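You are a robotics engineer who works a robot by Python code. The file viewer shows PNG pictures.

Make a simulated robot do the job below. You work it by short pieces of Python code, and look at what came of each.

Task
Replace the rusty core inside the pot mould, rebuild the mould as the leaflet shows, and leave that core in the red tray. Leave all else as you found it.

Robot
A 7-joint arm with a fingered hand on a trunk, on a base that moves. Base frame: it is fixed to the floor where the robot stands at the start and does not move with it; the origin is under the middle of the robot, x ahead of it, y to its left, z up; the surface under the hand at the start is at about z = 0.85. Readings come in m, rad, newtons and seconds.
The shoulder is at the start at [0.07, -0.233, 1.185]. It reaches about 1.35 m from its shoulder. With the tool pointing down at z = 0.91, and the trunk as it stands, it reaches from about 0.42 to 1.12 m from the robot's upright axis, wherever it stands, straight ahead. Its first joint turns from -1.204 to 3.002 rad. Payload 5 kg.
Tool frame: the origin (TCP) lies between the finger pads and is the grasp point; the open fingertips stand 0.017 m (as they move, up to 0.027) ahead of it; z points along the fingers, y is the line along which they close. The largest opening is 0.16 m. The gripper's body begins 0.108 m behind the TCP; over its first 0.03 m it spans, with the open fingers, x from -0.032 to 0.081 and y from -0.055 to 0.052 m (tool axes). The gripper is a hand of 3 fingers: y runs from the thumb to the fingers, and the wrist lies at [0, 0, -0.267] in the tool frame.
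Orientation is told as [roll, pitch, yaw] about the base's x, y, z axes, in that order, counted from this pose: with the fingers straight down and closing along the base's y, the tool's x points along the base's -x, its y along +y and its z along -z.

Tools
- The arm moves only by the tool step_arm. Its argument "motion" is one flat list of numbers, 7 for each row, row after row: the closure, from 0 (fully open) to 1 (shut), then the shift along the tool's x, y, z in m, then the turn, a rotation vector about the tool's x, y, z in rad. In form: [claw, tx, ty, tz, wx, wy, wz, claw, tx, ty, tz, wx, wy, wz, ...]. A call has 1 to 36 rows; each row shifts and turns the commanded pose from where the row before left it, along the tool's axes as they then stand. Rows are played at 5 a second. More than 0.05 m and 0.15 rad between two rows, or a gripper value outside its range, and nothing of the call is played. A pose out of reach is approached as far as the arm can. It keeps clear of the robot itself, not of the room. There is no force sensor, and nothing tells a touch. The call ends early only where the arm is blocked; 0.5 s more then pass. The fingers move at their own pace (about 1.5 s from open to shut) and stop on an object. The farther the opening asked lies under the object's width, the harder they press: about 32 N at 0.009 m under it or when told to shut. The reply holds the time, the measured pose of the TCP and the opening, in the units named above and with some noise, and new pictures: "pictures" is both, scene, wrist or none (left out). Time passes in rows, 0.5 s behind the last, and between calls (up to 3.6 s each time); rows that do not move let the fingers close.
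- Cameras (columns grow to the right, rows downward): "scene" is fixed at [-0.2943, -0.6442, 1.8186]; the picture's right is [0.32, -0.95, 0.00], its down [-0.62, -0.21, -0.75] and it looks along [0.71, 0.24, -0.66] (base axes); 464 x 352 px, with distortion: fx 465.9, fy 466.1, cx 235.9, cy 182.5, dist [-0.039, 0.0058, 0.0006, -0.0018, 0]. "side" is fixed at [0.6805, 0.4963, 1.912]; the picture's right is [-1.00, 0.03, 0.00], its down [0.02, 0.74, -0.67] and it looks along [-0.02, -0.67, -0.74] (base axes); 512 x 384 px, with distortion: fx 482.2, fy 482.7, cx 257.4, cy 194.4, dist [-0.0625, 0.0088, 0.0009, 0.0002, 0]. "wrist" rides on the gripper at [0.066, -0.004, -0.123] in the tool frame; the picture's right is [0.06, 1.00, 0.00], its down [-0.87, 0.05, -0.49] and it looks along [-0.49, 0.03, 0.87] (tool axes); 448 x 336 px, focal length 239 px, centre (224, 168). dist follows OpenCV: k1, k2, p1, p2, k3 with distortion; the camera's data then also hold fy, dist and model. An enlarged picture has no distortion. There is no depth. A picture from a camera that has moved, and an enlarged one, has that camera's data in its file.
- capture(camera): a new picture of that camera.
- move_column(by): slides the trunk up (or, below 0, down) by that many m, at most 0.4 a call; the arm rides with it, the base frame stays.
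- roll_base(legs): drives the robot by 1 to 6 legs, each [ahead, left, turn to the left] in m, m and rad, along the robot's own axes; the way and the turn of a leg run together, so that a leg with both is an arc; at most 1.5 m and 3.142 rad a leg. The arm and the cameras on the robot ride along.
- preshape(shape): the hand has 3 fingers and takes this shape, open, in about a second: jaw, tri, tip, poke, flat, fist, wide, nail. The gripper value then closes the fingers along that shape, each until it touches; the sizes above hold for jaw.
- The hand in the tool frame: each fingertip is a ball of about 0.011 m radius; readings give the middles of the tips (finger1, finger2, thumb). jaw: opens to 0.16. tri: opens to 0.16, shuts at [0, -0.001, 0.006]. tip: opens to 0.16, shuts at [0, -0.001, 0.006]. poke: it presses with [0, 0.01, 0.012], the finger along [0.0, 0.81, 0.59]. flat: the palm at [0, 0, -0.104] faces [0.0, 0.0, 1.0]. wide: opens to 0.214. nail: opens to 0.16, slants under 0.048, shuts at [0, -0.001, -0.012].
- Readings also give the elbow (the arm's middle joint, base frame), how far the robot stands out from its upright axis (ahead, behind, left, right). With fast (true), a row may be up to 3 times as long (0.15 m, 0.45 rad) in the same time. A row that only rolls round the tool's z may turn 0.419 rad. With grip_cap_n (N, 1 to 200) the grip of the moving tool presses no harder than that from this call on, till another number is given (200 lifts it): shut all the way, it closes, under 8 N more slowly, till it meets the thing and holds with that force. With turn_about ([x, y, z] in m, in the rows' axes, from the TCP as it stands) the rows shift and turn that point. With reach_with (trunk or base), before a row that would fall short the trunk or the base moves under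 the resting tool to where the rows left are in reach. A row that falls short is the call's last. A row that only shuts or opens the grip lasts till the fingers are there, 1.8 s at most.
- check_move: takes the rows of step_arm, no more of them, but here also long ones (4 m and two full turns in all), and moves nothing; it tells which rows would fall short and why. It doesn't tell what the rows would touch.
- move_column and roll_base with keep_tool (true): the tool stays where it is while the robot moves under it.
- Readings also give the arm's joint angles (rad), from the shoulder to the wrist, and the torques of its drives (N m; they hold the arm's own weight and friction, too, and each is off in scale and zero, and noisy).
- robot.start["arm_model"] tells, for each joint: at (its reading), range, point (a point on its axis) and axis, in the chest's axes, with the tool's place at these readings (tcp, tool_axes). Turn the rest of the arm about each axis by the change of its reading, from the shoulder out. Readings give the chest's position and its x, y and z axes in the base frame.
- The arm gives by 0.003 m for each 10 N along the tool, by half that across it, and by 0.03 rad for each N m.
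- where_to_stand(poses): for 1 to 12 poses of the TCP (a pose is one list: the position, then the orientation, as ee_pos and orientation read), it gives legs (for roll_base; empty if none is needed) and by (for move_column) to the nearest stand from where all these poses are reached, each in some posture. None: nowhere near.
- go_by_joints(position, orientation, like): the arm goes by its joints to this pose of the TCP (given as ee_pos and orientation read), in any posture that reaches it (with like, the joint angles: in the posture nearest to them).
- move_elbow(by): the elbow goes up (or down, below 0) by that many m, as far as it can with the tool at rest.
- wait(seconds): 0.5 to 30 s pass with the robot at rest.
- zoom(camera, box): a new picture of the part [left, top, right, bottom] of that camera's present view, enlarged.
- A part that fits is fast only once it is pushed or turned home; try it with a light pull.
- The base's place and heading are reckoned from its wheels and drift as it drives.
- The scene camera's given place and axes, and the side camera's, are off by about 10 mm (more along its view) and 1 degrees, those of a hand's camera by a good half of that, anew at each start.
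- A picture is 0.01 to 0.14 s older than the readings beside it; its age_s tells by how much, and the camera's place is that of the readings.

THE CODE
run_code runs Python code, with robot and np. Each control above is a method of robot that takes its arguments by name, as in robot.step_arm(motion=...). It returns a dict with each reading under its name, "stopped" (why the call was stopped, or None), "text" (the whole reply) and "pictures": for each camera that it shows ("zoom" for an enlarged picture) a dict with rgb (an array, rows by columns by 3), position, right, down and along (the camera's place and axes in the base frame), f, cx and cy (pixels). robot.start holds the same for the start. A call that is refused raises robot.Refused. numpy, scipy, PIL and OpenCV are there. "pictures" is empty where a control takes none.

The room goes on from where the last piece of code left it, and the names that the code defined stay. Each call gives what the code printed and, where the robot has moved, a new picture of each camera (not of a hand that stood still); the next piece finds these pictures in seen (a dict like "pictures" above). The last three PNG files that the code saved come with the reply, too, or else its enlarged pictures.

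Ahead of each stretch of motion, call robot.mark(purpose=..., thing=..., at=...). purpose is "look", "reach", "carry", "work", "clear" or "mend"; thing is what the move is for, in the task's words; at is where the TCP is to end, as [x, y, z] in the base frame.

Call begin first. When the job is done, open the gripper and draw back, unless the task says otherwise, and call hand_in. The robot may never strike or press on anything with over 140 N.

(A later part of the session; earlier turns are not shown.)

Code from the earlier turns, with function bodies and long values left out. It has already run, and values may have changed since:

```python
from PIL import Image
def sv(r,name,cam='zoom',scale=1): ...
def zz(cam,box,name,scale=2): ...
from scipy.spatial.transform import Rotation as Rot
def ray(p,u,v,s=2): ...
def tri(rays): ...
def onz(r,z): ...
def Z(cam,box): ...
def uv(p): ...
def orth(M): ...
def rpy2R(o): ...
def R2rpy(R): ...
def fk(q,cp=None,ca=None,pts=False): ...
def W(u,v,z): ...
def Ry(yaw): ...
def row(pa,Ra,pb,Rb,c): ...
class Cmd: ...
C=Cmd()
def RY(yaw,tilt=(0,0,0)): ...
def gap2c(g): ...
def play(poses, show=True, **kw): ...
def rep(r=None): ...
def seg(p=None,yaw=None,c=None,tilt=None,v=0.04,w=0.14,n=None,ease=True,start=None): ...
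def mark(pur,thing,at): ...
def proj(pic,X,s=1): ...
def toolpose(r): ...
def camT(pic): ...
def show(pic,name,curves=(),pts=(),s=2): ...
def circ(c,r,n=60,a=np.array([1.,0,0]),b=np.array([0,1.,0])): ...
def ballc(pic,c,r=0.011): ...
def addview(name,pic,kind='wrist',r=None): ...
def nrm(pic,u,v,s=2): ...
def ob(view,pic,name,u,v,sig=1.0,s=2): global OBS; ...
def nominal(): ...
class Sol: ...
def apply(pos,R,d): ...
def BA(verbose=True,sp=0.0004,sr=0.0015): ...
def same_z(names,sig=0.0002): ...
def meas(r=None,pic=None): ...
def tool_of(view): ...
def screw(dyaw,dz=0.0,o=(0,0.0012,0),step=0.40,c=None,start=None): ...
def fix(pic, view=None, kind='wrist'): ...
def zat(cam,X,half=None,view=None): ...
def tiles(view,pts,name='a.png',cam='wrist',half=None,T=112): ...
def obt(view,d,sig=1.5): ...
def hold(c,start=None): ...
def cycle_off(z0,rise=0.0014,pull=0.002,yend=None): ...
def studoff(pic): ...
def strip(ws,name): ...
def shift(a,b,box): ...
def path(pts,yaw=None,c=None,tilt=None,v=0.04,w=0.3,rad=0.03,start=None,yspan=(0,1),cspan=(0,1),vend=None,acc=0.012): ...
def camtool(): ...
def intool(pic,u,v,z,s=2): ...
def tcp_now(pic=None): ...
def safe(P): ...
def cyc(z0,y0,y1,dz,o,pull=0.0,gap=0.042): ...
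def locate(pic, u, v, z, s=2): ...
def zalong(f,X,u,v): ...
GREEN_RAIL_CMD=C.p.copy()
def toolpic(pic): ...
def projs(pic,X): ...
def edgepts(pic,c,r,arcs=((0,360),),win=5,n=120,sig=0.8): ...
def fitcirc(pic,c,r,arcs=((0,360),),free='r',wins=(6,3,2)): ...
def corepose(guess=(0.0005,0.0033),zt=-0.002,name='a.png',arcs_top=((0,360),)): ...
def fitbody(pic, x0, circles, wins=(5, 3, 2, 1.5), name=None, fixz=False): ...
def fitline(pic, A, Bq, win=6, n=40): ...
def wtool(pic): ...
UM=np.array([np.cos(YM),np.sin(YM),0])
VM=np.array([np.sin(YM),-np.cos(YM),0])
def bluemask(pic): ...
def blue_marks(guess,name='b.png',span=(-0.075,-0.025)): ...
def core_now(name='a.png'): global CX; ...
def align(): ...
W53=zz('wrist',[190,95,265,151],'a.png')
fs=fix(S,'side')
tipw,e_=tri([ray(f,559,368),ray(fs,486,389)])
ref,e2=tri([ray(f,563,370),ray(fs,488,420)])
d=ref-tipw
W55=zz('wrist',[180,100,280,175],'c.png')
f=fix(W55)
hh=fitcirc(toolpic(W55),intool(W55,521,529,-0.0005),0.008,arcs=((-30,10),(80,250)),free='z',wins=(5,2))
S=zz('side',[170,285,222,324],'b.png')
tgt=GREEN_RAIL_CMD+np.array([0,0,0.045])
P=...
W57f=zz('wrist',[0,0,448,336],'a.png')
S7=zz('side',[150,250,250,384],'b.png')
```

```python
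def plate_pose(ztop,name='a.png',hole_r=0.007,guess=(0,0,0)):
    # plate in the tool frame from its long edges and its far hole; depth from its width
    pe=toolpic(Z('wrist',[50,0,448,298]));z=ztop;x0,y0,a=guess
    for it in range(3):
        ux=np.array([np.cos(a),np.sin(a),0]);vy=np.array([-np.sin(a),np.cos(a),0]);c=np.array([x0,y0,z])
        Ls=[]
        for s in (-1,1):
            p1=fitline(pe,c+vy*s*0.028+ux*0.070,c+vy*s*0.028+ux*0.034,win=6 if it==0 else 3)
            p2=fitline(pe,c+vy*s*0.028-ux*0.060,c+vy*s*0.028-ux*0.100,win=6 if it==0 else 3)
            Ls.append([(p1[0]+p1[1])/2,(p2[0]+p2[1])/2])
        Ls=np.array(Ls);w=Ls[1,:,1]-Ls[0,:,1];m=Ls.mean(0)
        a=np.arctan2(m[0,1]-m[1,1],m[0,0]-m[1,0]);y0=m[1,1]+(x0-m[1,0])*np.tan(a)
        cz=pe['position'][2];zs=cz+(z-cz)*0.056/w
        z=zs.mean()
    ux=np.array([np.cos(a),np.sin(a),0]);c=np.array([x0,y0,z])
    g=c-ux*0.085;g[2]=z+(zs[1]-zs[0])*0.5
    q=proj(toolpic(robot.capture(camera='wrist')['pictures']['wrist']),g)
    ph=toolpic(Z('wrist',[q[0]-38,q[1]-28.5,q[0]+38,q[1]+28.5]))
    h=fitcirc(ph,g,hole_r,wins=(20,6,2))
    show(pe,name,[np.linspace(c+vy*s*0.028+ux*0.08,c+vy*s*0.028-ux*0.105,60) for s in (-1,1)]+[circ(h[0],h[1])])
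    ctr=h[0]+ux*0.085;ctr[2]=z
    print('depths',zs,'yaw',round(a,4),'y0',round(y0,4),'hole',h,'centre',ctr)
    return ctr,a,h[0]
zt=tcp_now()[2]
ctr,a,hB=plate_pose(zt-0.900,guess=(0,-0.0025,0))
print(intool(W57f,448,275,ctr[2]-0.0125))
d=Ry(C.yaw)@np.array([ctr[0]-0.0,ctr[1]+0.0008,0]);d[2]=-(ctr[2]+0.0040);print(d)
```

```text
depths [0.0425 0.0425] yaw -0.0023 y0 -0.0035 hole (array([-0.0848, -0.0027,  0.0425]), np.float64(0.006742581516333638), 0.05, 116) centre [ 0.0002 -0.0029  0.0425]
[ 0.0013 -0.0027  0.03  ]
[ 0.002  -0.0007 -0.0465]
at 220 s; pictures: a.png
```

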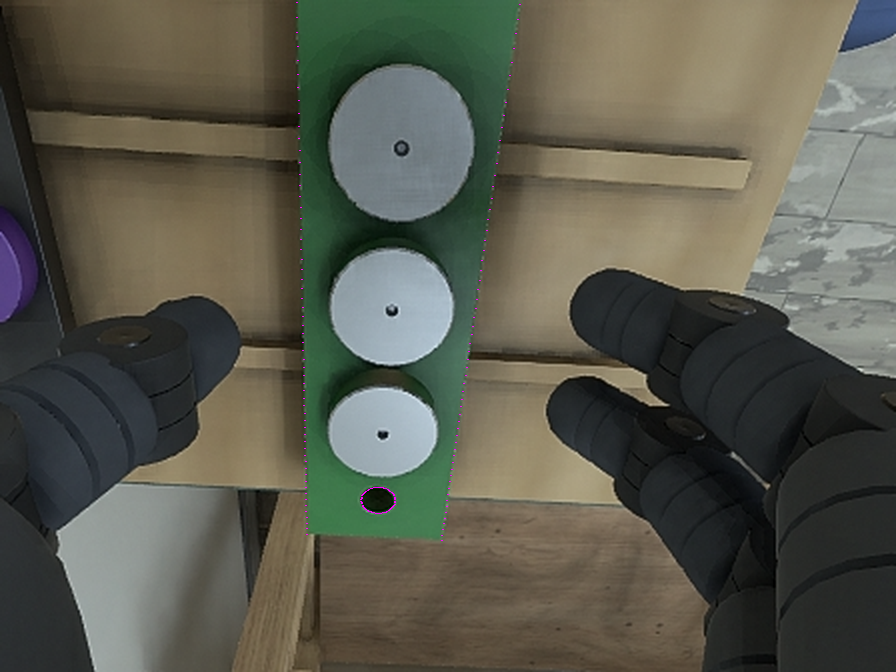

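```python
d[0]+=0.0004
P=path([C.p+d*np.array([1,1,0.5]),C.p+d],c=gap2c(0.070),v=0.015,acc=0.006,rad=0.01);P+=hold(1.0,P[-1])
r=play(P,grip_cap_n=200)
ctr,a,hB=plate_pose(-0.004,guess=(0,-0.001,0))
```

```text
t 222.8 pos [0.6972 0.2416 0.8929] uvz [0.4031 0.618  0.8929] err mm [-0.4  0.1  5.7] rot err [-0.0007  0.0015 -0.0017] gap 0.05
  tips [[0.015, 0.0347, 0.0055], [-0.015, 0.0357, 0.0064], [0.0, -0.0367, 0.004]] 
  q [1.99, -0.08, -1.967, 1.58, -1.138, 0.41, 0.36] tq [50.61, 12.19, 15.73, -7.2, 0.38, -0.07, 0.07] chest z [0.0061, -0.0009, 1.1841]
depths [-0.0056 -0.0056] yaw -0.0047 y0 -0.0005 hole (array([-0.0874,  0.0001, -0.0056]), np.float64(0.006765840550052078), 0.051, 107) centre [-0.0024 -0.0003 -0.0056]
at 223 s; pictures: scene, wrist, side, a.png
```

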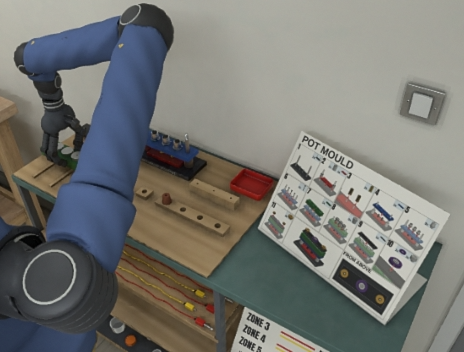

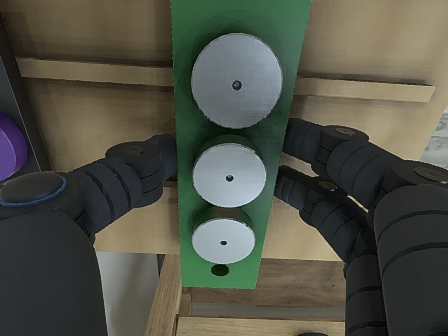

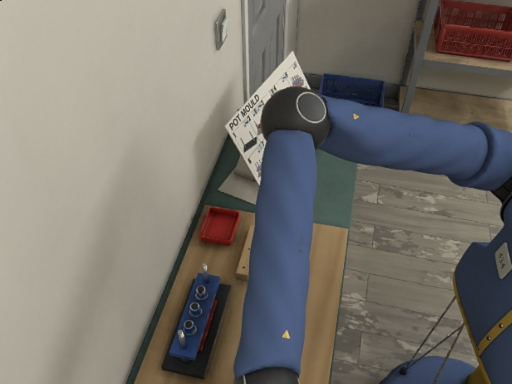

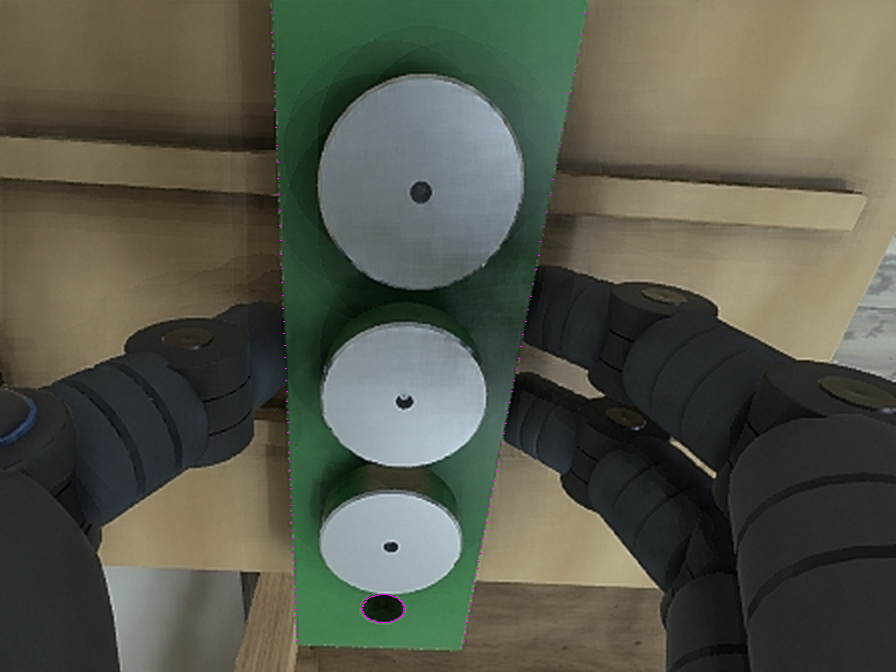

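```python
MC=np.array([0.8030,-0.0601,0.0]);MY=1.3085
mark('carry','green plate of the pot mould',[MC[0],MC[1],0.955])
yw=MY+0.003
tgt=MC+np.array([0,0,1.036])-Ry(yw)@np.array([ctr[0],ctr[1],0])+np.array([0.0008,0.0002,-0.0035])
P=safe(path([[C.p[0],C.p[1],1.055],[tgt[0],tgt[1],1.055],tgt],yaw=yw,rad=0.055,v=0.028,acc=0.006));print(len(P))
r=play(P)
ctr,a,hB=plate_pose(-0.0055,guess=(ctr[0],ctr[1],a))
S=zz('side',[145,290,225,370],'b.png')
W58f=zz('wrist',[0,0,448,336],'c.png')
```

```text
22
t 227.5 pos [ 0.8015 -0.0616  1.036 ] uvz [0.1341 0.7926 1.036 ] err mm [-1.4  0.6  3.5] rot err [-0.0016  0.0017 -0.0055] gap 0.0497
  tips [[0.0149, 0.0349, 0.0073], [-0.015, 0.0357, 0.0064], [0.0, -0.0367, 0.004]] 
  q [2.22, 0.323, -2.135, 1.653, -1.197, 0.578, -0.042] tq [60.36, 4.39, 19.05, -12.8, -0.09, -0.02, 0.24] chest z [0.0071, -0.0025, 1.1855]
depths [-0.0041 -0.0049] yaw -0.0032 y0 -0.0005 hole (array([-0.088 ,  0.0002, -0.0049]), np.float64(0.006867467929958019), 0.061, 97) centre [-0.003  -0.0001 -0.0045]
at 228 s; pictures: scene, wrist, side, a.png, b.png, c.png
```

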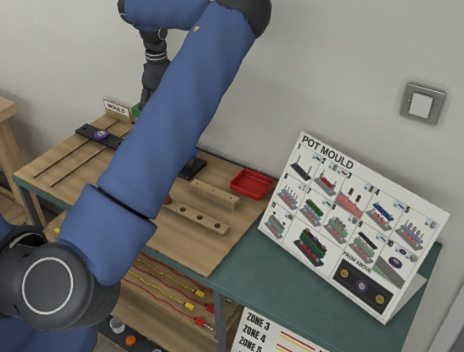

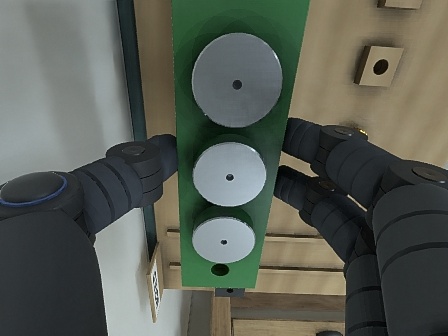

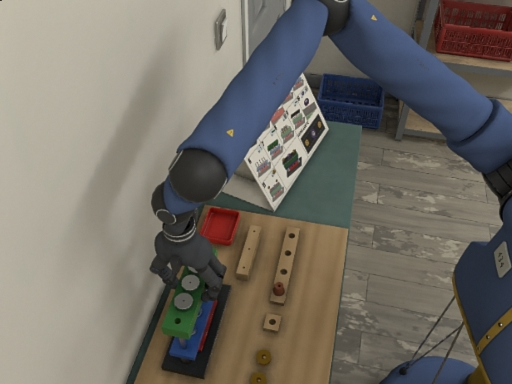

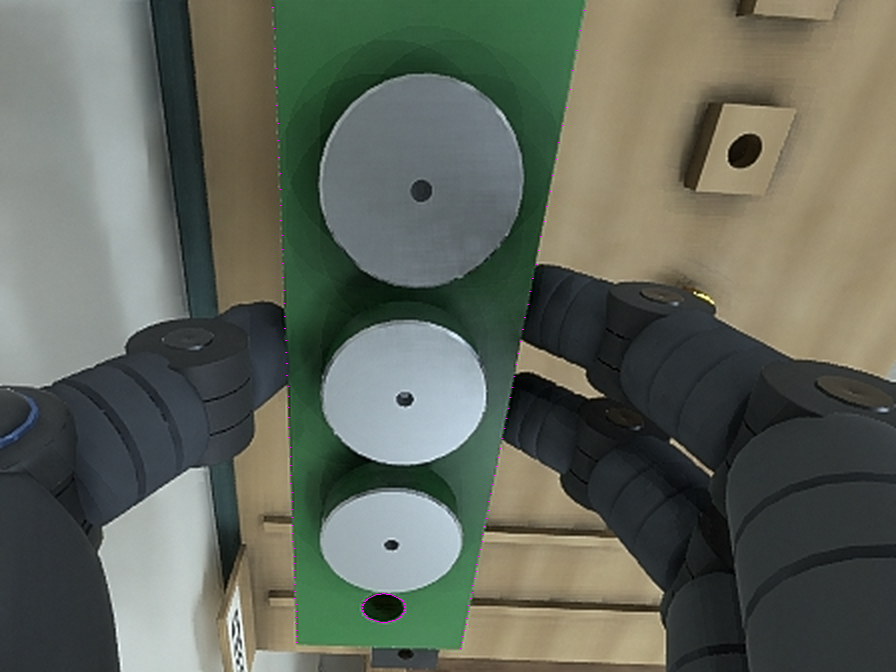

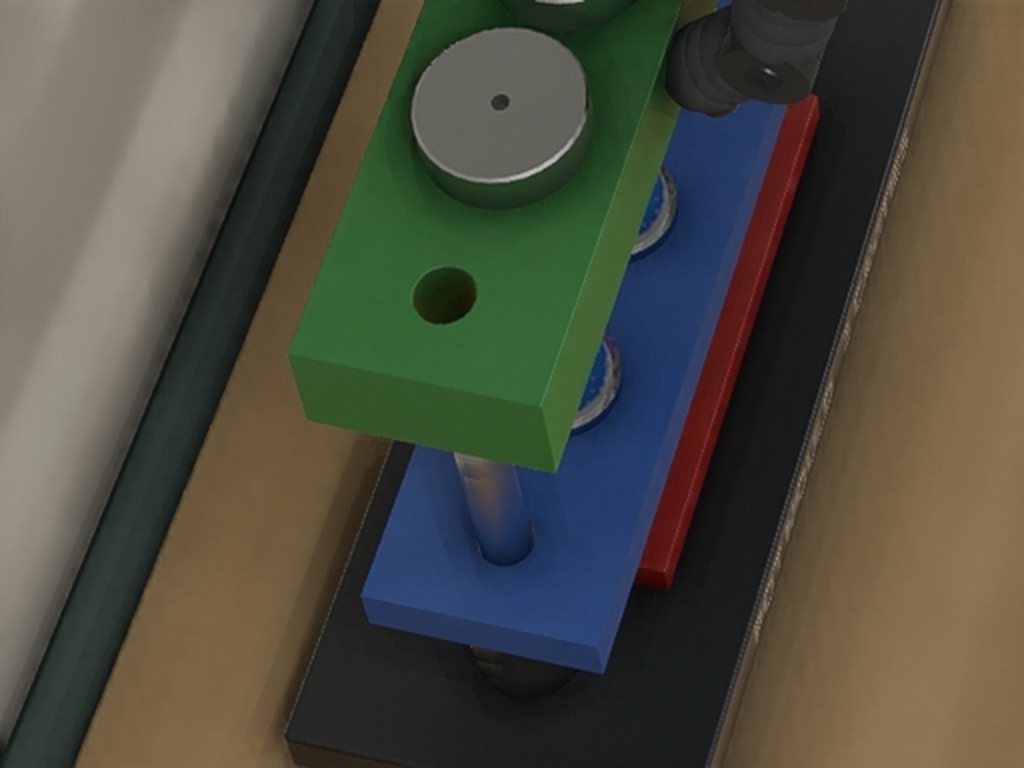

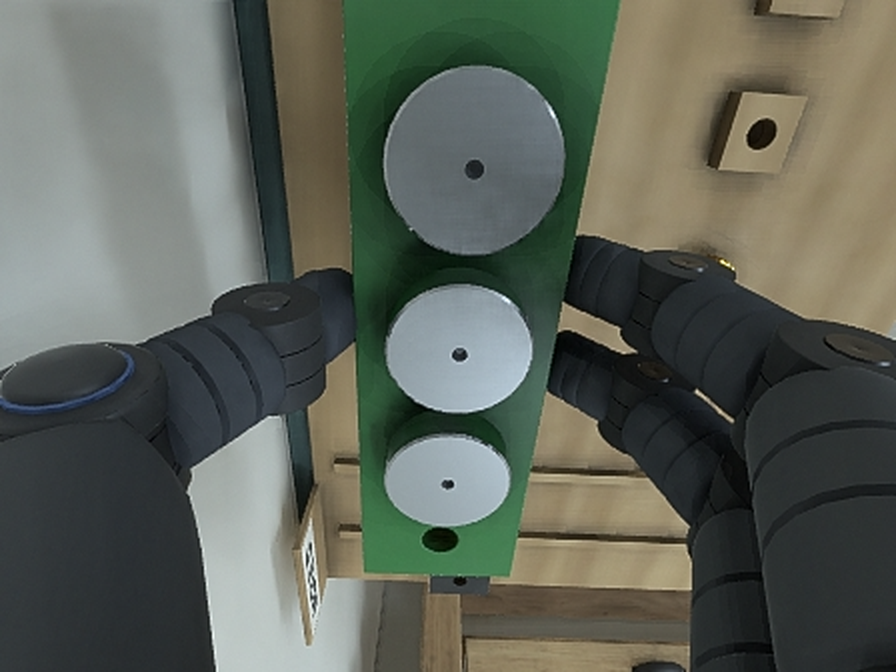

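```python
fs7=fix(S7,'side');SA=onz(ray(fs7,538,85),1.0006);SB=onz(ray(fs7,401,465),1.0006);print('studs (side)',SA,SB,np.arctan2(*(SB-SA)[1::-1]))
def side_check(ztop,name='b.png'):
    pt=tcp_now();Rt=rpy2R(C.r['orientation']);z=pt[2]-ztop
    c=pt+Rt@ctr;ux=-Rt[:,0];vy=np.array([ux[1],-ux[0],0])
    ph=zat('side',c+ux*0.085,half=43);g=c+ux*0.085;g[2]=z
    h=fitcirc(ph,g,hr,wins=(12,4,2))
    pe=zat('side',c,half=90);c2=h[0]-ux*0.085
    e1=fitline(pe,c2+vy*0.028+ux*0.10,c2+vy*0.028+ux*0.03,win=3)
    e2=fitline(pe,c2-vy*0.028+ux*0.10,c2-vy*0.028+ux*0.05,win=3)
    show(pe,name,[circ(h[0],h[1]),np.linspace(e1[0],e1[1],30),np.linspace(e2[0],e2[1],30),circ(SB,0.004),circ(SA,0.004)])
    print('hole B',h,'stud-hole mm',np.round((SB-h[0])*1000,1),'edge angles',[round(float(np.arctan2(*(e[0]-e[1])[1::-1])),4) for e in (e1,e2)])
    print('by hand pose: centre err',np.round((MC-c)[:2]*1000,1),'yaw',np.arctan2(ux[1],ux[0])-a)
    return SB-h[0]
hr=0.00675
e=side_check(ctr[2])
# the same edges on the blue plate
gb=np.array([MC[0],MC[1],0.931]);e1=fitline(fs7,gb+VM*0.028+UM*0.10,gb+VM*0.028-UM*0.10,win=3);print('blue edge angle',np.arctan2(*(e1[0]-e1[1])[1::-1]),e1[2:])
SA_=zz('side',[185,235,245,290],'c.png')
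```

```text
studs (side) [ 0.7803 -0.1411  1.0006] [0.824  0.0221 1.0006] 1.3091184887134548
hole B (array([0.8242, 0.019 , 1.0406]), np.float64(0.006635750607619722), 0.084, 120) stud-hole mm [ -0.2   3.1 -40. ] edge angles [1.3068, 1.3059]
by hand pose: centre err [ 0.1 -2.3] yaw 1.3091981742158194
blue edge angle 1.3090874158118657 (0.203, 40)
at 228 s; pictures: b.png, c.png
```

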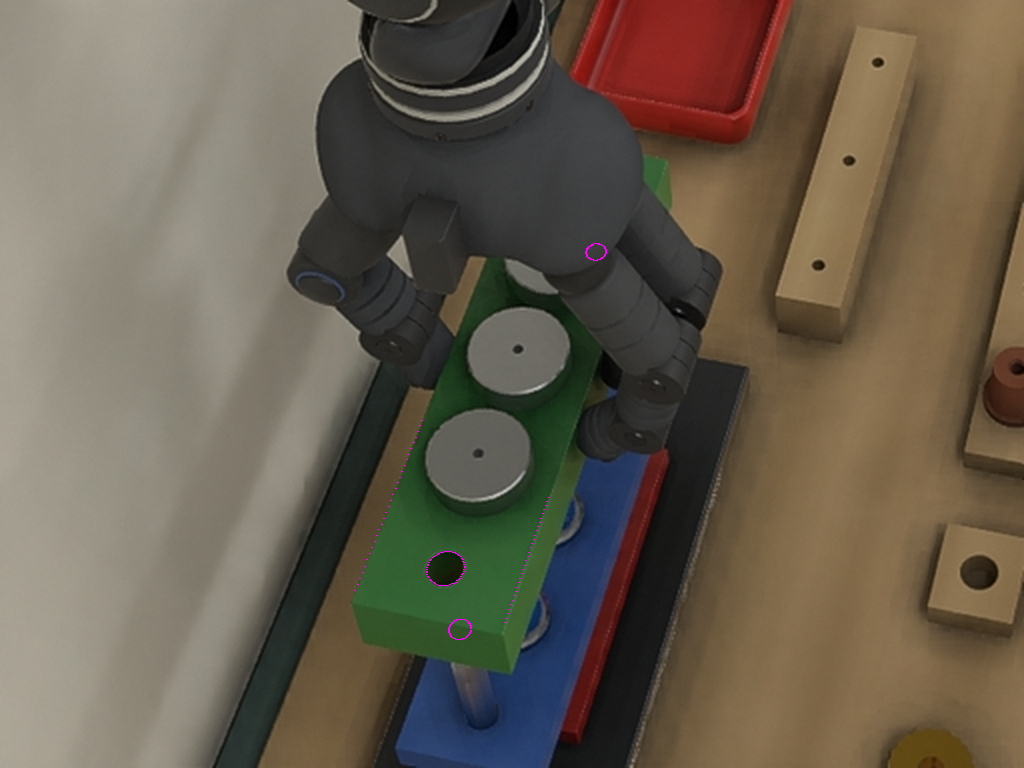

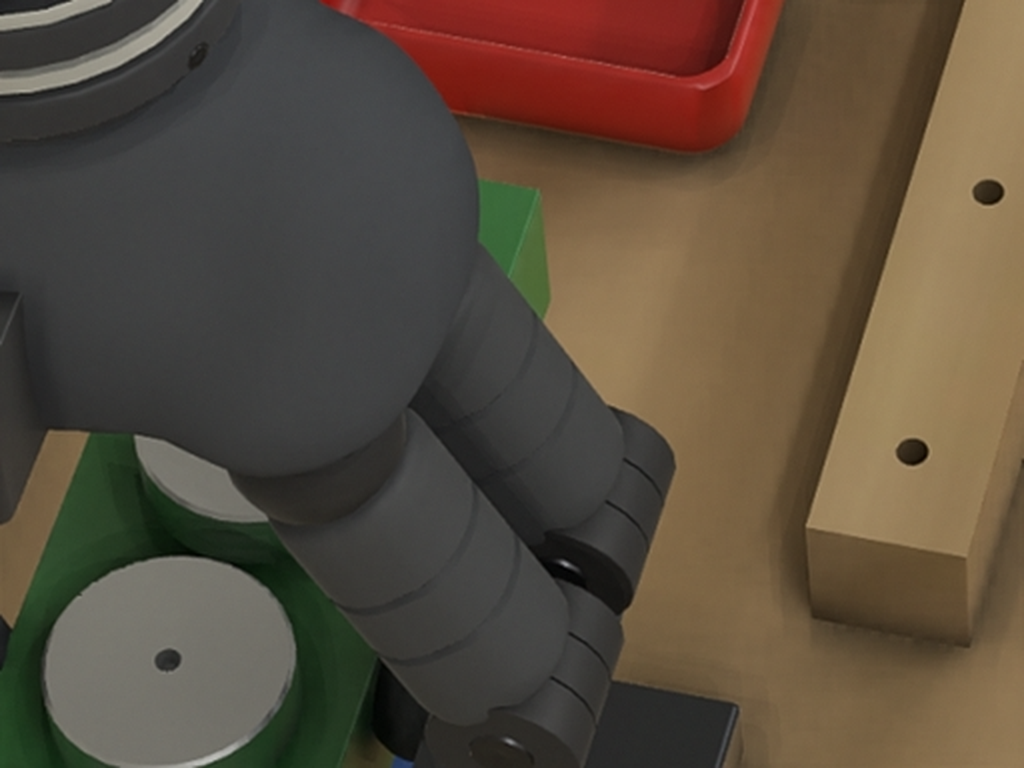

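```python
Wg=zz('wrist',[160,150,310,300],'a.png');Sg=zz('side',[155,270,225,345],'b.png')
Wg2=zz('wrist',[185,60,285,135],'c.png')
```

```text
at 228 s; pictures: a.png, b.png, c.png
```

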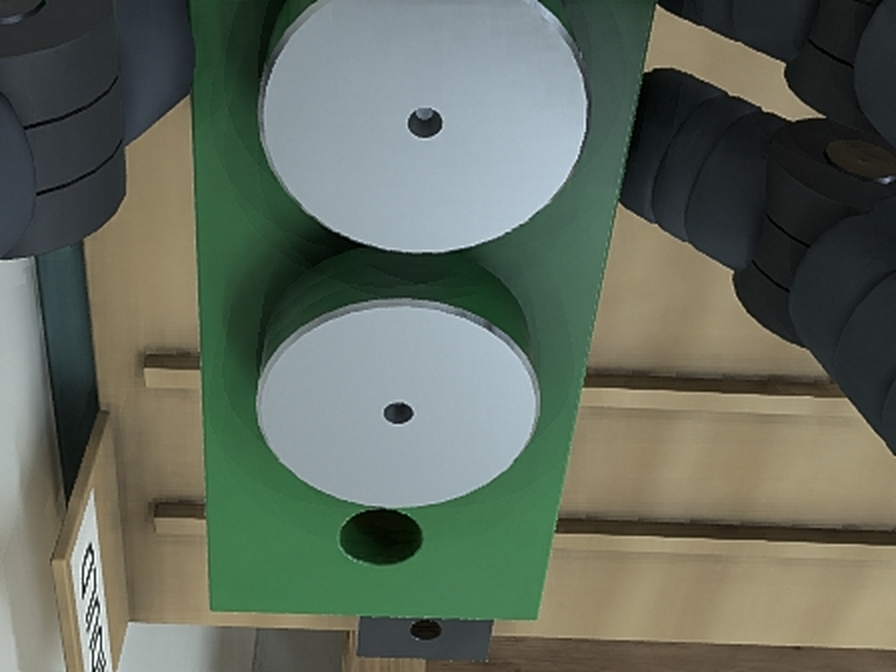

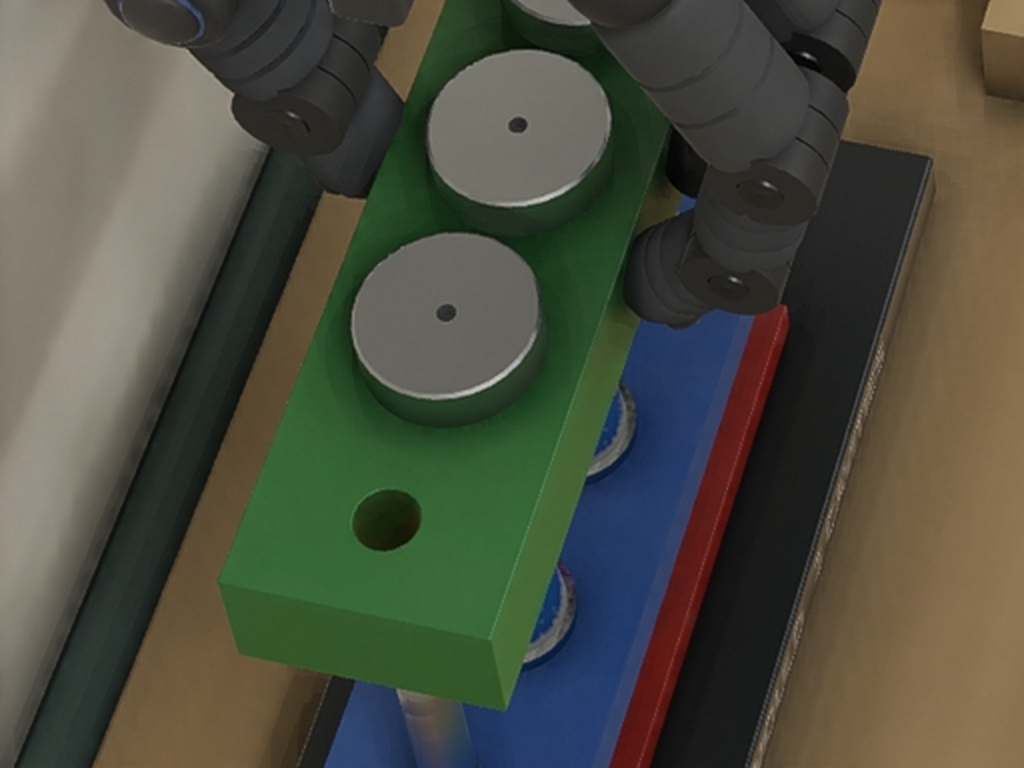

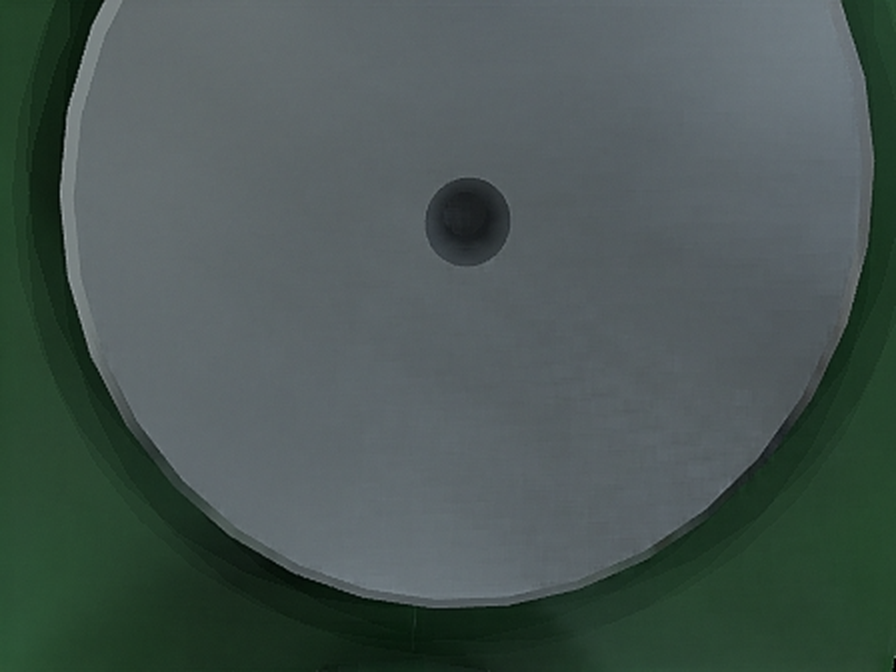

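```python
fw=fix(Wg);fs=fix(Sg,'side');pt,Rt=wtool(fw);print('tool',pt,C.r['ee_pos'],Rot.from_matrix(Rt@Ry(C.yaw).T).as_rotvec())
G={}
for n,qa,qb in [('gateM',(425,122),(517.5,124.5)),('gateB',(398,412),(446,312)),('holeB',(381,536.5),(386,519.5)),('cornFB',(210,610),(219,580)),('cornNB',(538,620),(491,640))]:
    X,e_=tri([ray(fw,*qa),ray(fs,*qb)]);G[n]=X;print(n,X,e_,Rt.T@(X-pt))
print('width',np.linalg.norm(G['cornFB']-G['cornNB']),'gate pitch',np.linalg.norm(G['gateM']-G['gateB']),'hole-gateM',np.linalg.norm((G['holeB']-G['gateM'])[:2]))
print('bottom z',zalong(fs,G['cornNB'],504,710),zalong(fs,G['cornFB'],239,654))
fa=fix(SA_,'side')
for z in (1.038,1.040,1.042): print(z,np.linalg.norm((onz(ray(fa,540,190),z)-G['cornNB'])[:2]))
print('blue corners',[onz(ray(fs7,*q),0.931) for q in [(629,152),(483,617),(338,585),(504,128)]])
print('green',G['cornNB'],G['cornFB'],onz(ray(fa,540,190),1.040))
```

```text
tool [ 0.8024 -0.0598  1.0362] [0.8015, -0.0616, 1.036] [-0.0018  0.0017 -0.0056]
gateM [ 0.8016 -0.0604  1.057 ] [0.5, 0.5] [ 0.0008  0.0007 -0.0207]
gateB [ 0.8134 -0.0176  1.0565] [0.4, 0.4] [-0.0435  0.0005 -0.0203]
holeB [0.824  0.0208 1.0442] [0.3, 0.3] [-0.0834  0.0003 -0.0081]
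cornFB [0.8554 0.0324 1.0445] [0.3, 0.3] [-0.1029 -0.027  -0.0085]
cornNB [0.8023 0.047  1.0438] [0.6, 0.6] [-0.103   0.0281 -0.0078]
width 0.0551034252655878 gate pitch 0.0443692531339782 hole-gateM 0.08422070231620887
bottom z 1.0142919730458217 1.0137513719451388
1.038 0.2121209441856506
1.04 0.21073679336352
1.042 0.2093540027424179
blue corners [array([ 0.7483, -0.1531,  0.931 ]), array([0.8002, 0.0494, 0.931 ]), array([0.8556, 0.0345, 0.931 ]), array([ 0.8019, -0.1675,  0.931 ])]
green [0.8023 0.047  1.0438] [0.8554 0.0324 1.0445] [ 0.7484 -0.1567  1.04  ]
at 228 s; pictures: none, as the robot has not moved
```

```python
r=play(path([C.p+np.array([0.0001,0.0009,-0.0095])],v=0.004,acc=0.003))
def holeB_tri(gz,hr=0.00675,name='a.png'):
    pt=tcp_now();Rt=rpy2R(C.r['orientation']);g=pt+Rt@np.array(gz)
    pw=zat('wrist',g,half=38);ps=zat('side',g,half=43)
    hw=fitcirc(pw,g,hr,wins=(22,6,2));hs=fitcirc(ps,g,hr,wins=(14,4,2))
    X,e_=tri([ray(pw,*proj(pw,hw[0]),1),ray(ps,*proj(ps,hs[0]),1)])
    im=Image.new('RGB',(960,384));im.paste(show(pw,None,[circ(hw[0],hw[1])],s=1),(0,0));im.paste(show(ps,None,[circ(hs[0],hs[1]),circ(SB,0.004)],s=1),(448,0));im.save(name)
    p2,R2=wtool(pw);Xs=onz(ray(ps,*proj(ps,hs[0]),1),pt[2]-gz[2])
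    print('tri',X,e_,'in tool',R2.T@(X-p2),'| stud-hole (tri)',np.round((SB-X)*1000,1),'(side at known z)',np.round((SB-Xs)*1000,1),'(hand)',np.round((SB-g)*1000,1))
    return X
GZ=[-0.0845,0.0003,-0.007]
X=holeB_tri(GZ)
S=zz('side',[145,290,225,370],'b.png')
```

```text
t 228.6 pos [ 0.8008 -0.0602  1.0265] uvz [0.1353 0.7916 1.0265] err mm [-2.2  1.1  3.5] rot err [-0.0012 -0.0005 -0.0055] gap 0.0497
  tips [[0.0149, 0.0349, 0.0073], [-0.015, 0.0357, 0.0064], [0.0, -0.0367, 0.004]] 
  q [2.208, 0.326, -2.133, 1.66, -1.19, 0.562, -0.035] tq [59.28, 3.18, 19.71, -11.23, 0.19, 0.06, 0.2] chest z [0.0071, -0.0025, 1.1855]
tri [0.824  0.0216 1.0342] [0.7, 0.7] in tool [-0.0837  0.0007 -0.008 ] | stud-hole (tri) [  0.    0.5 -33.6] (side at known z) [  0.6   0.8 -32.9] (hand) [  0.4   0.2 -32.7]
at 229 s; pictures: scene, wrist, side, a.png, b.png
```

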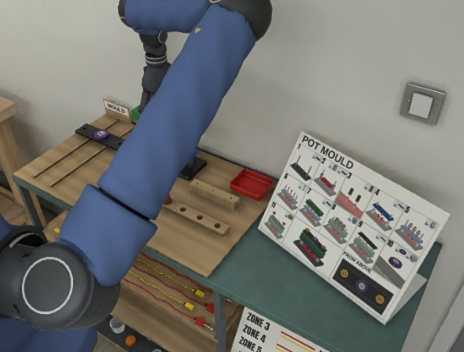

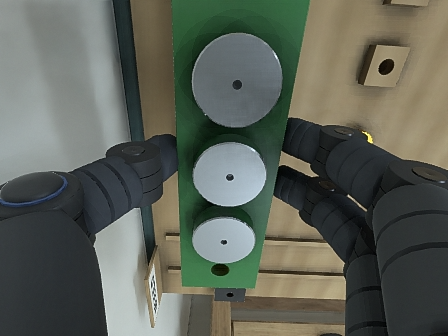

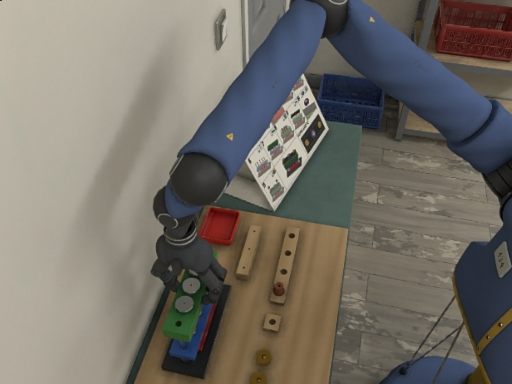

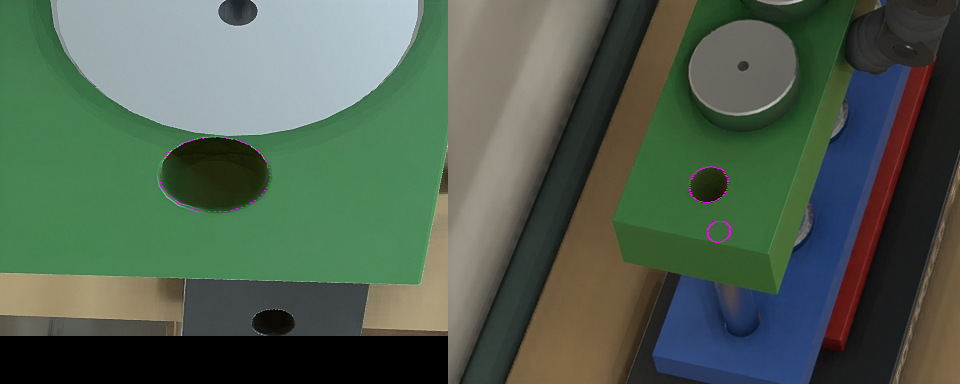

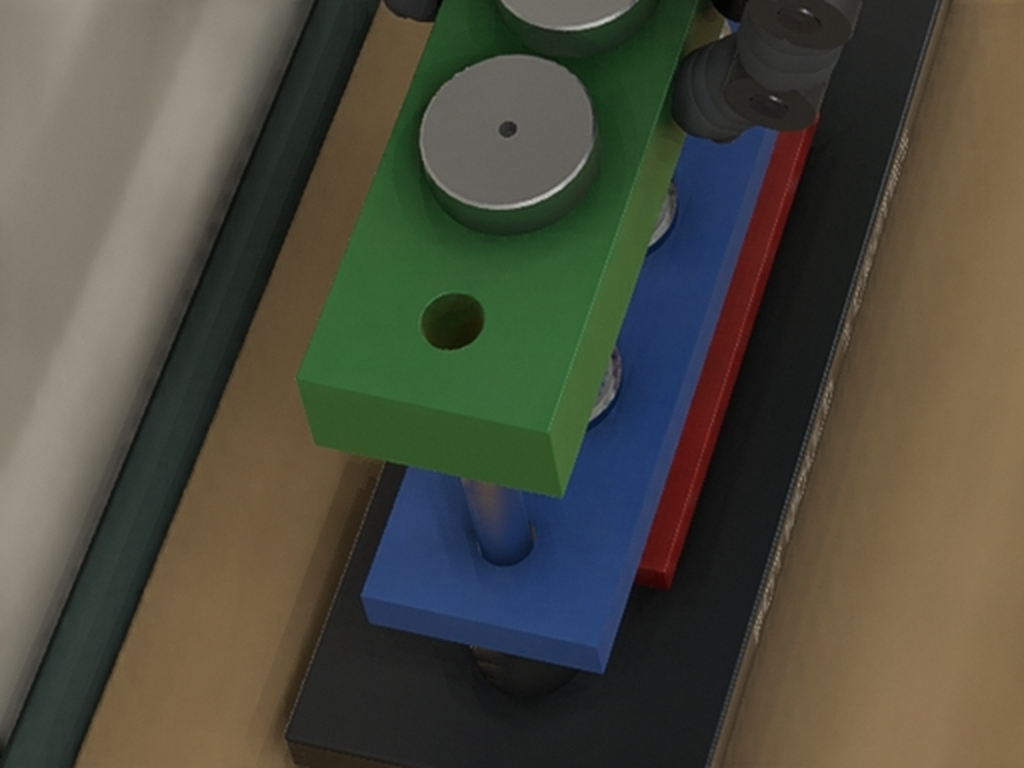

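```python
def down(dz,dxy=(0,0),v=0.004,lim=0.0022):
    z0=tcp_now()[2];r=play(path([C.p+np.array([dxy[0],dxy[1],-dz])],v=v,acc=0.003));z1=tcp_now()[2]
    ok=(z0-z1)>dz-lim and not r['stopped'];print('moved',round((z0-z1)*1000,1),'of',dz*1000,ok);return ok
ok=down(0.009,(0.0004,0.0002))
if ok: ok=down(0.021)
S=zz('side',[145,290,225,370],'b.png')
Wk=zz('wrist',[160,190,290,300],'a.png')
```

```text
t 229.7 pos [ 0.8029 -0.06    1.0196] uvz [0.136  0.7936 1.0196] err mm [-0.5  1.1  5.6] rot err [-0.0007  0.0015 -0.0055] gap 0.0497
  tips [[0.0149, 0.0349, 0.0073], [-0.015, 0.0357, 0.0064], [0.0, -0.0367, 0.004]] 
  q [2.197, 0.326, -2.135, 1.66, -1.185, 0.553, -0.035] tq [59.1, 3.82, 18.6, -12.19, 0.05, 0.1, 0.23] chest z [0.0071, -0.0026, 1.1855]
moved 7.8 of 9.0 True
t 231.2 pos [ 0.8025 -0.0605  0.9975] uvz [0.1354 0.7933 0.9975] err mm [-0.9  0.6  4.5] rot err [-0.0016  0.0017 -0.0055] gap 0.0497
  tips [[0.0149, 0.0349, 0.0073], [-0.015, 0.0357, 0.0064], [0.0, -0.0367, 0.004]] 
  q [2.176, 0.326, -2.142, 1.669, -1.166, 0.529, -0.021] tq [61.49, 4.51, 19.71, -11.05, 0.12, -0.19, 0.18] chest z [0.0072, -0.0024, 1.185]
moved 21.1 of 21.0 True
at 231 s; pictures: scene, wrist, side, b.png, a.png
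```

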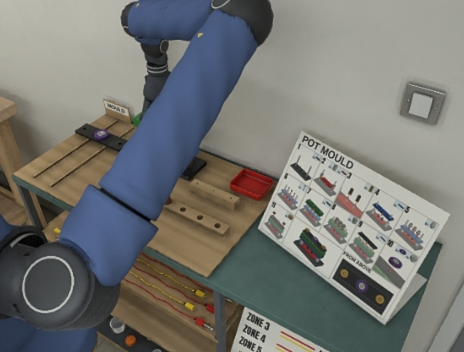

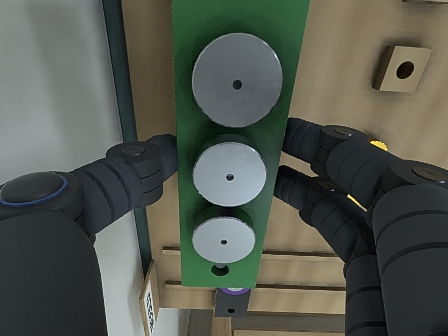

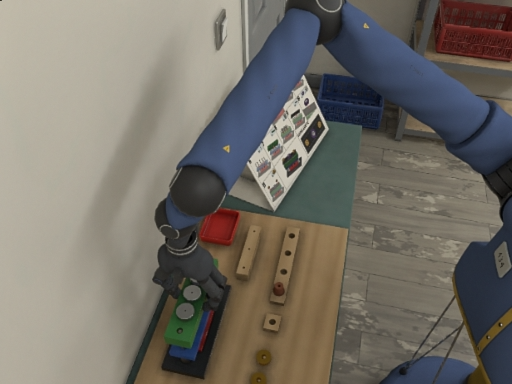

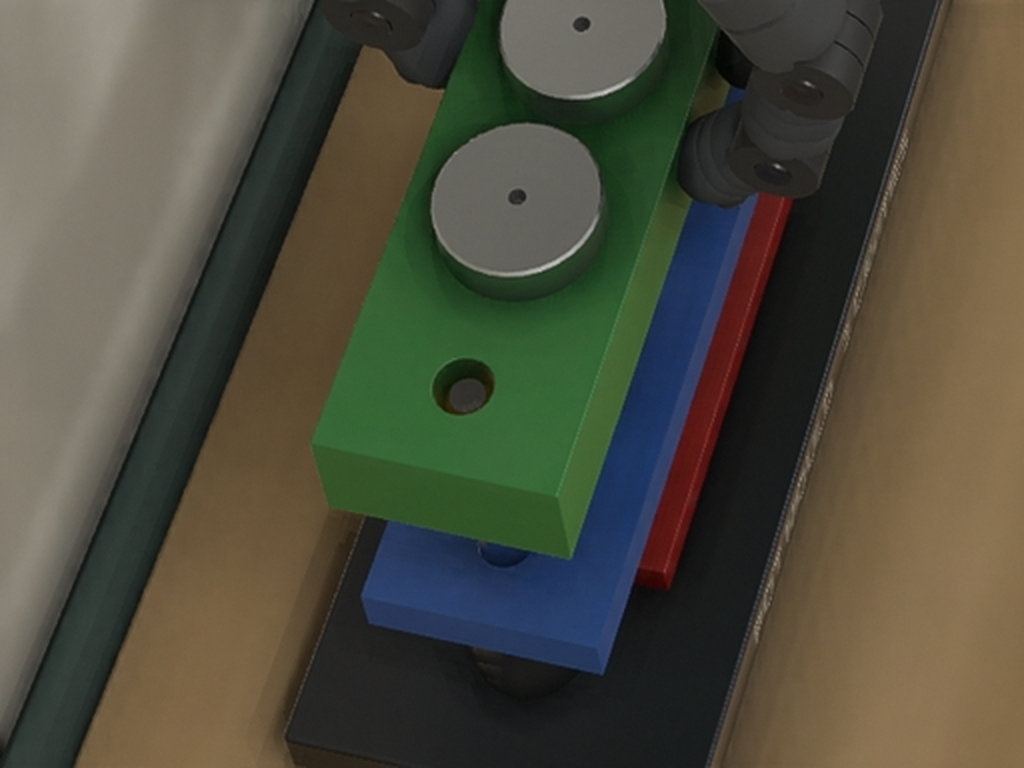

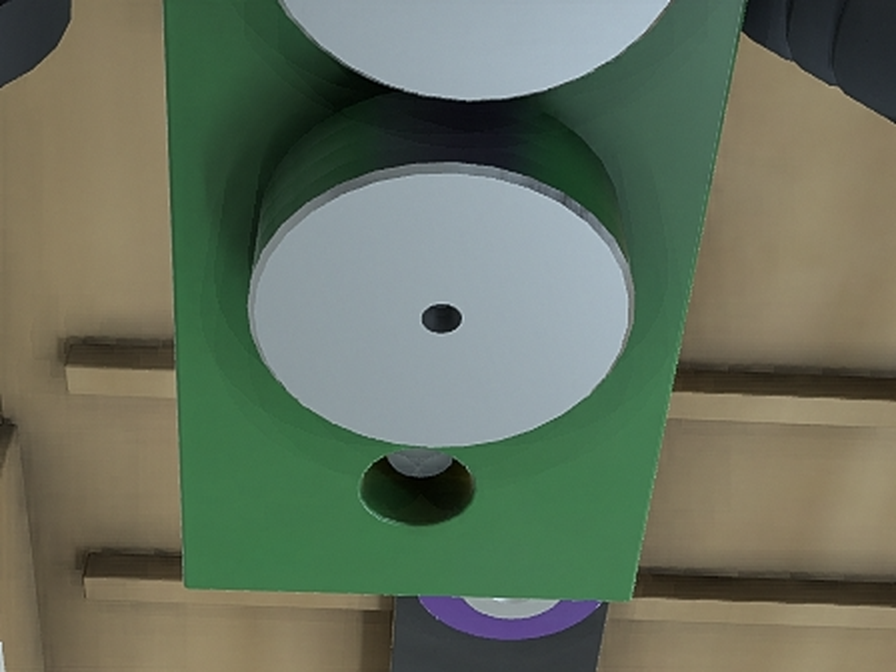

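```python
a=zz('side',[140,130,260,220],'a.png')
b=zz('scene',[130,60,250,150],'b.png')
r=robot.capture(camera='wrist'); sv(r,'c.png',scale=2) if False else None
from PIL import Image
Image.fromarray(r['pictures']['wrist']['rgb']).resize((896,672),Image.LANCZOS).save('c.png')
```

```text
at 231 s; pictures: a.png, b.png, c.png
```

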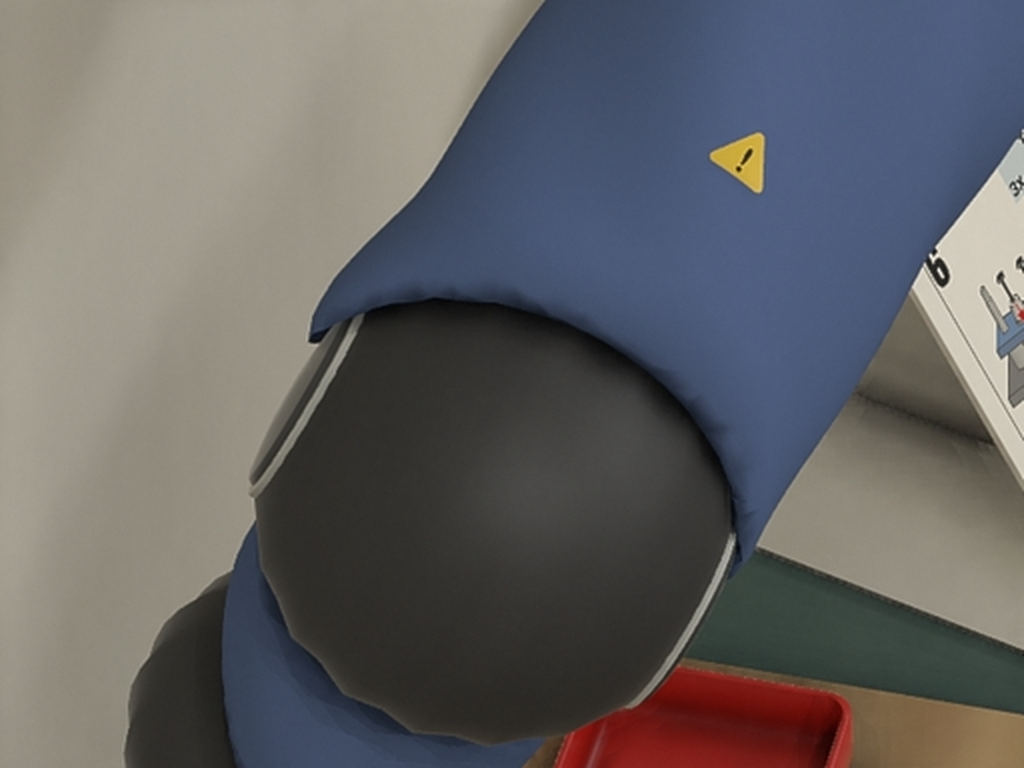

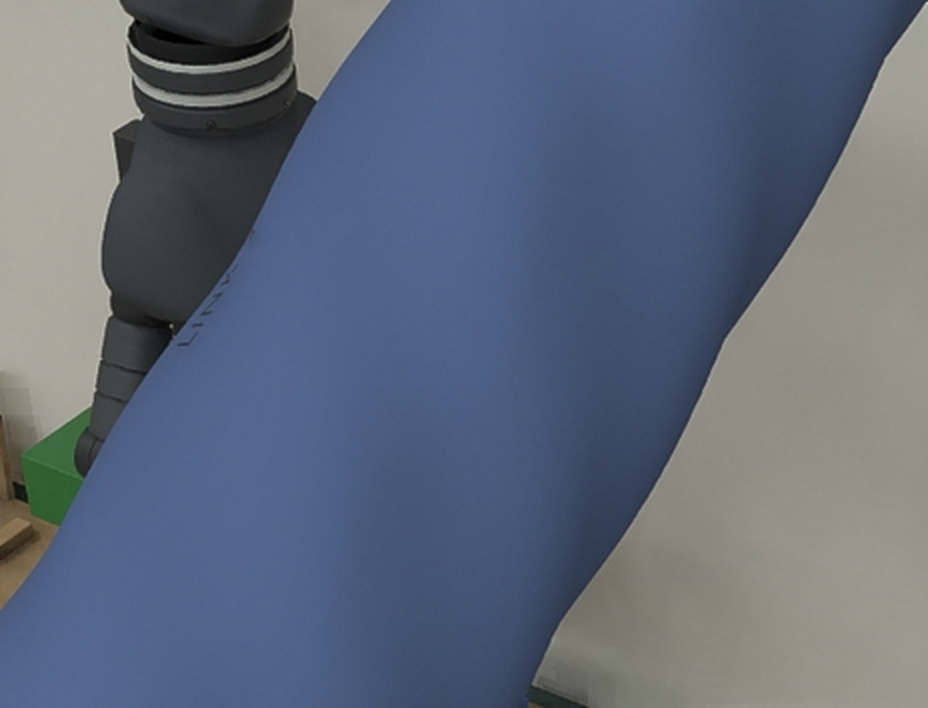

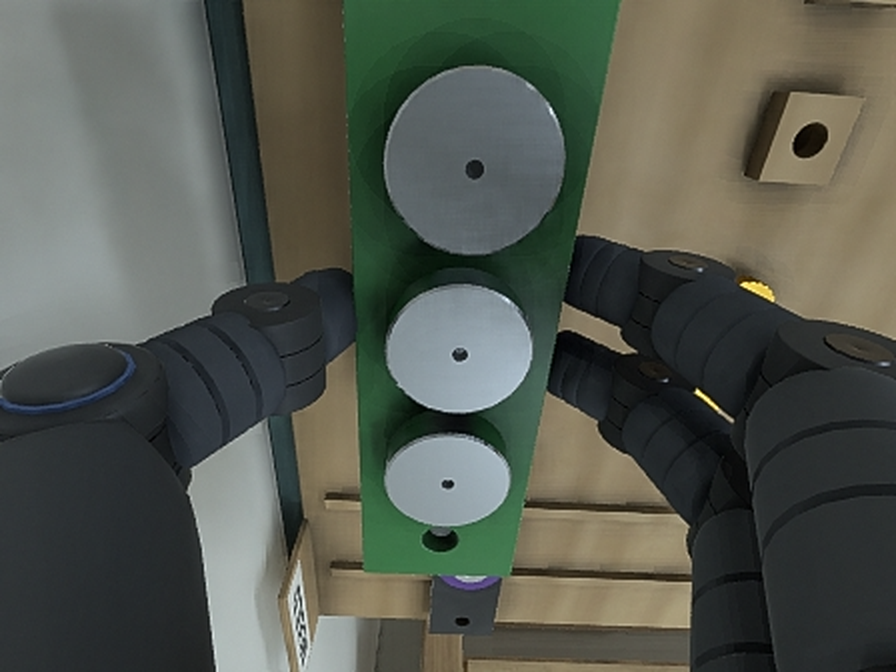

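```python
r=robot.capture(camera='side');Image.fromarray(r['pictures']['side']['rgb']).resize((1024,768),Image.LANCZOS).save('a.png')
p=zat('side',np.array([0.803,-0.06,0.96]),half=50);Image.fromarray(p['rgb']).resize((1024,768),Image.LANCZOS).save('b.png')
p=zat('scene',np.array([0.803,-0.06,0.96]),half=50);Image.fromarray(p['rgb']).resize((928,704),Image.LANCZOS).save('c.png')
```

```text
at 231 s; pictures: a.png, b.png, c.png
```

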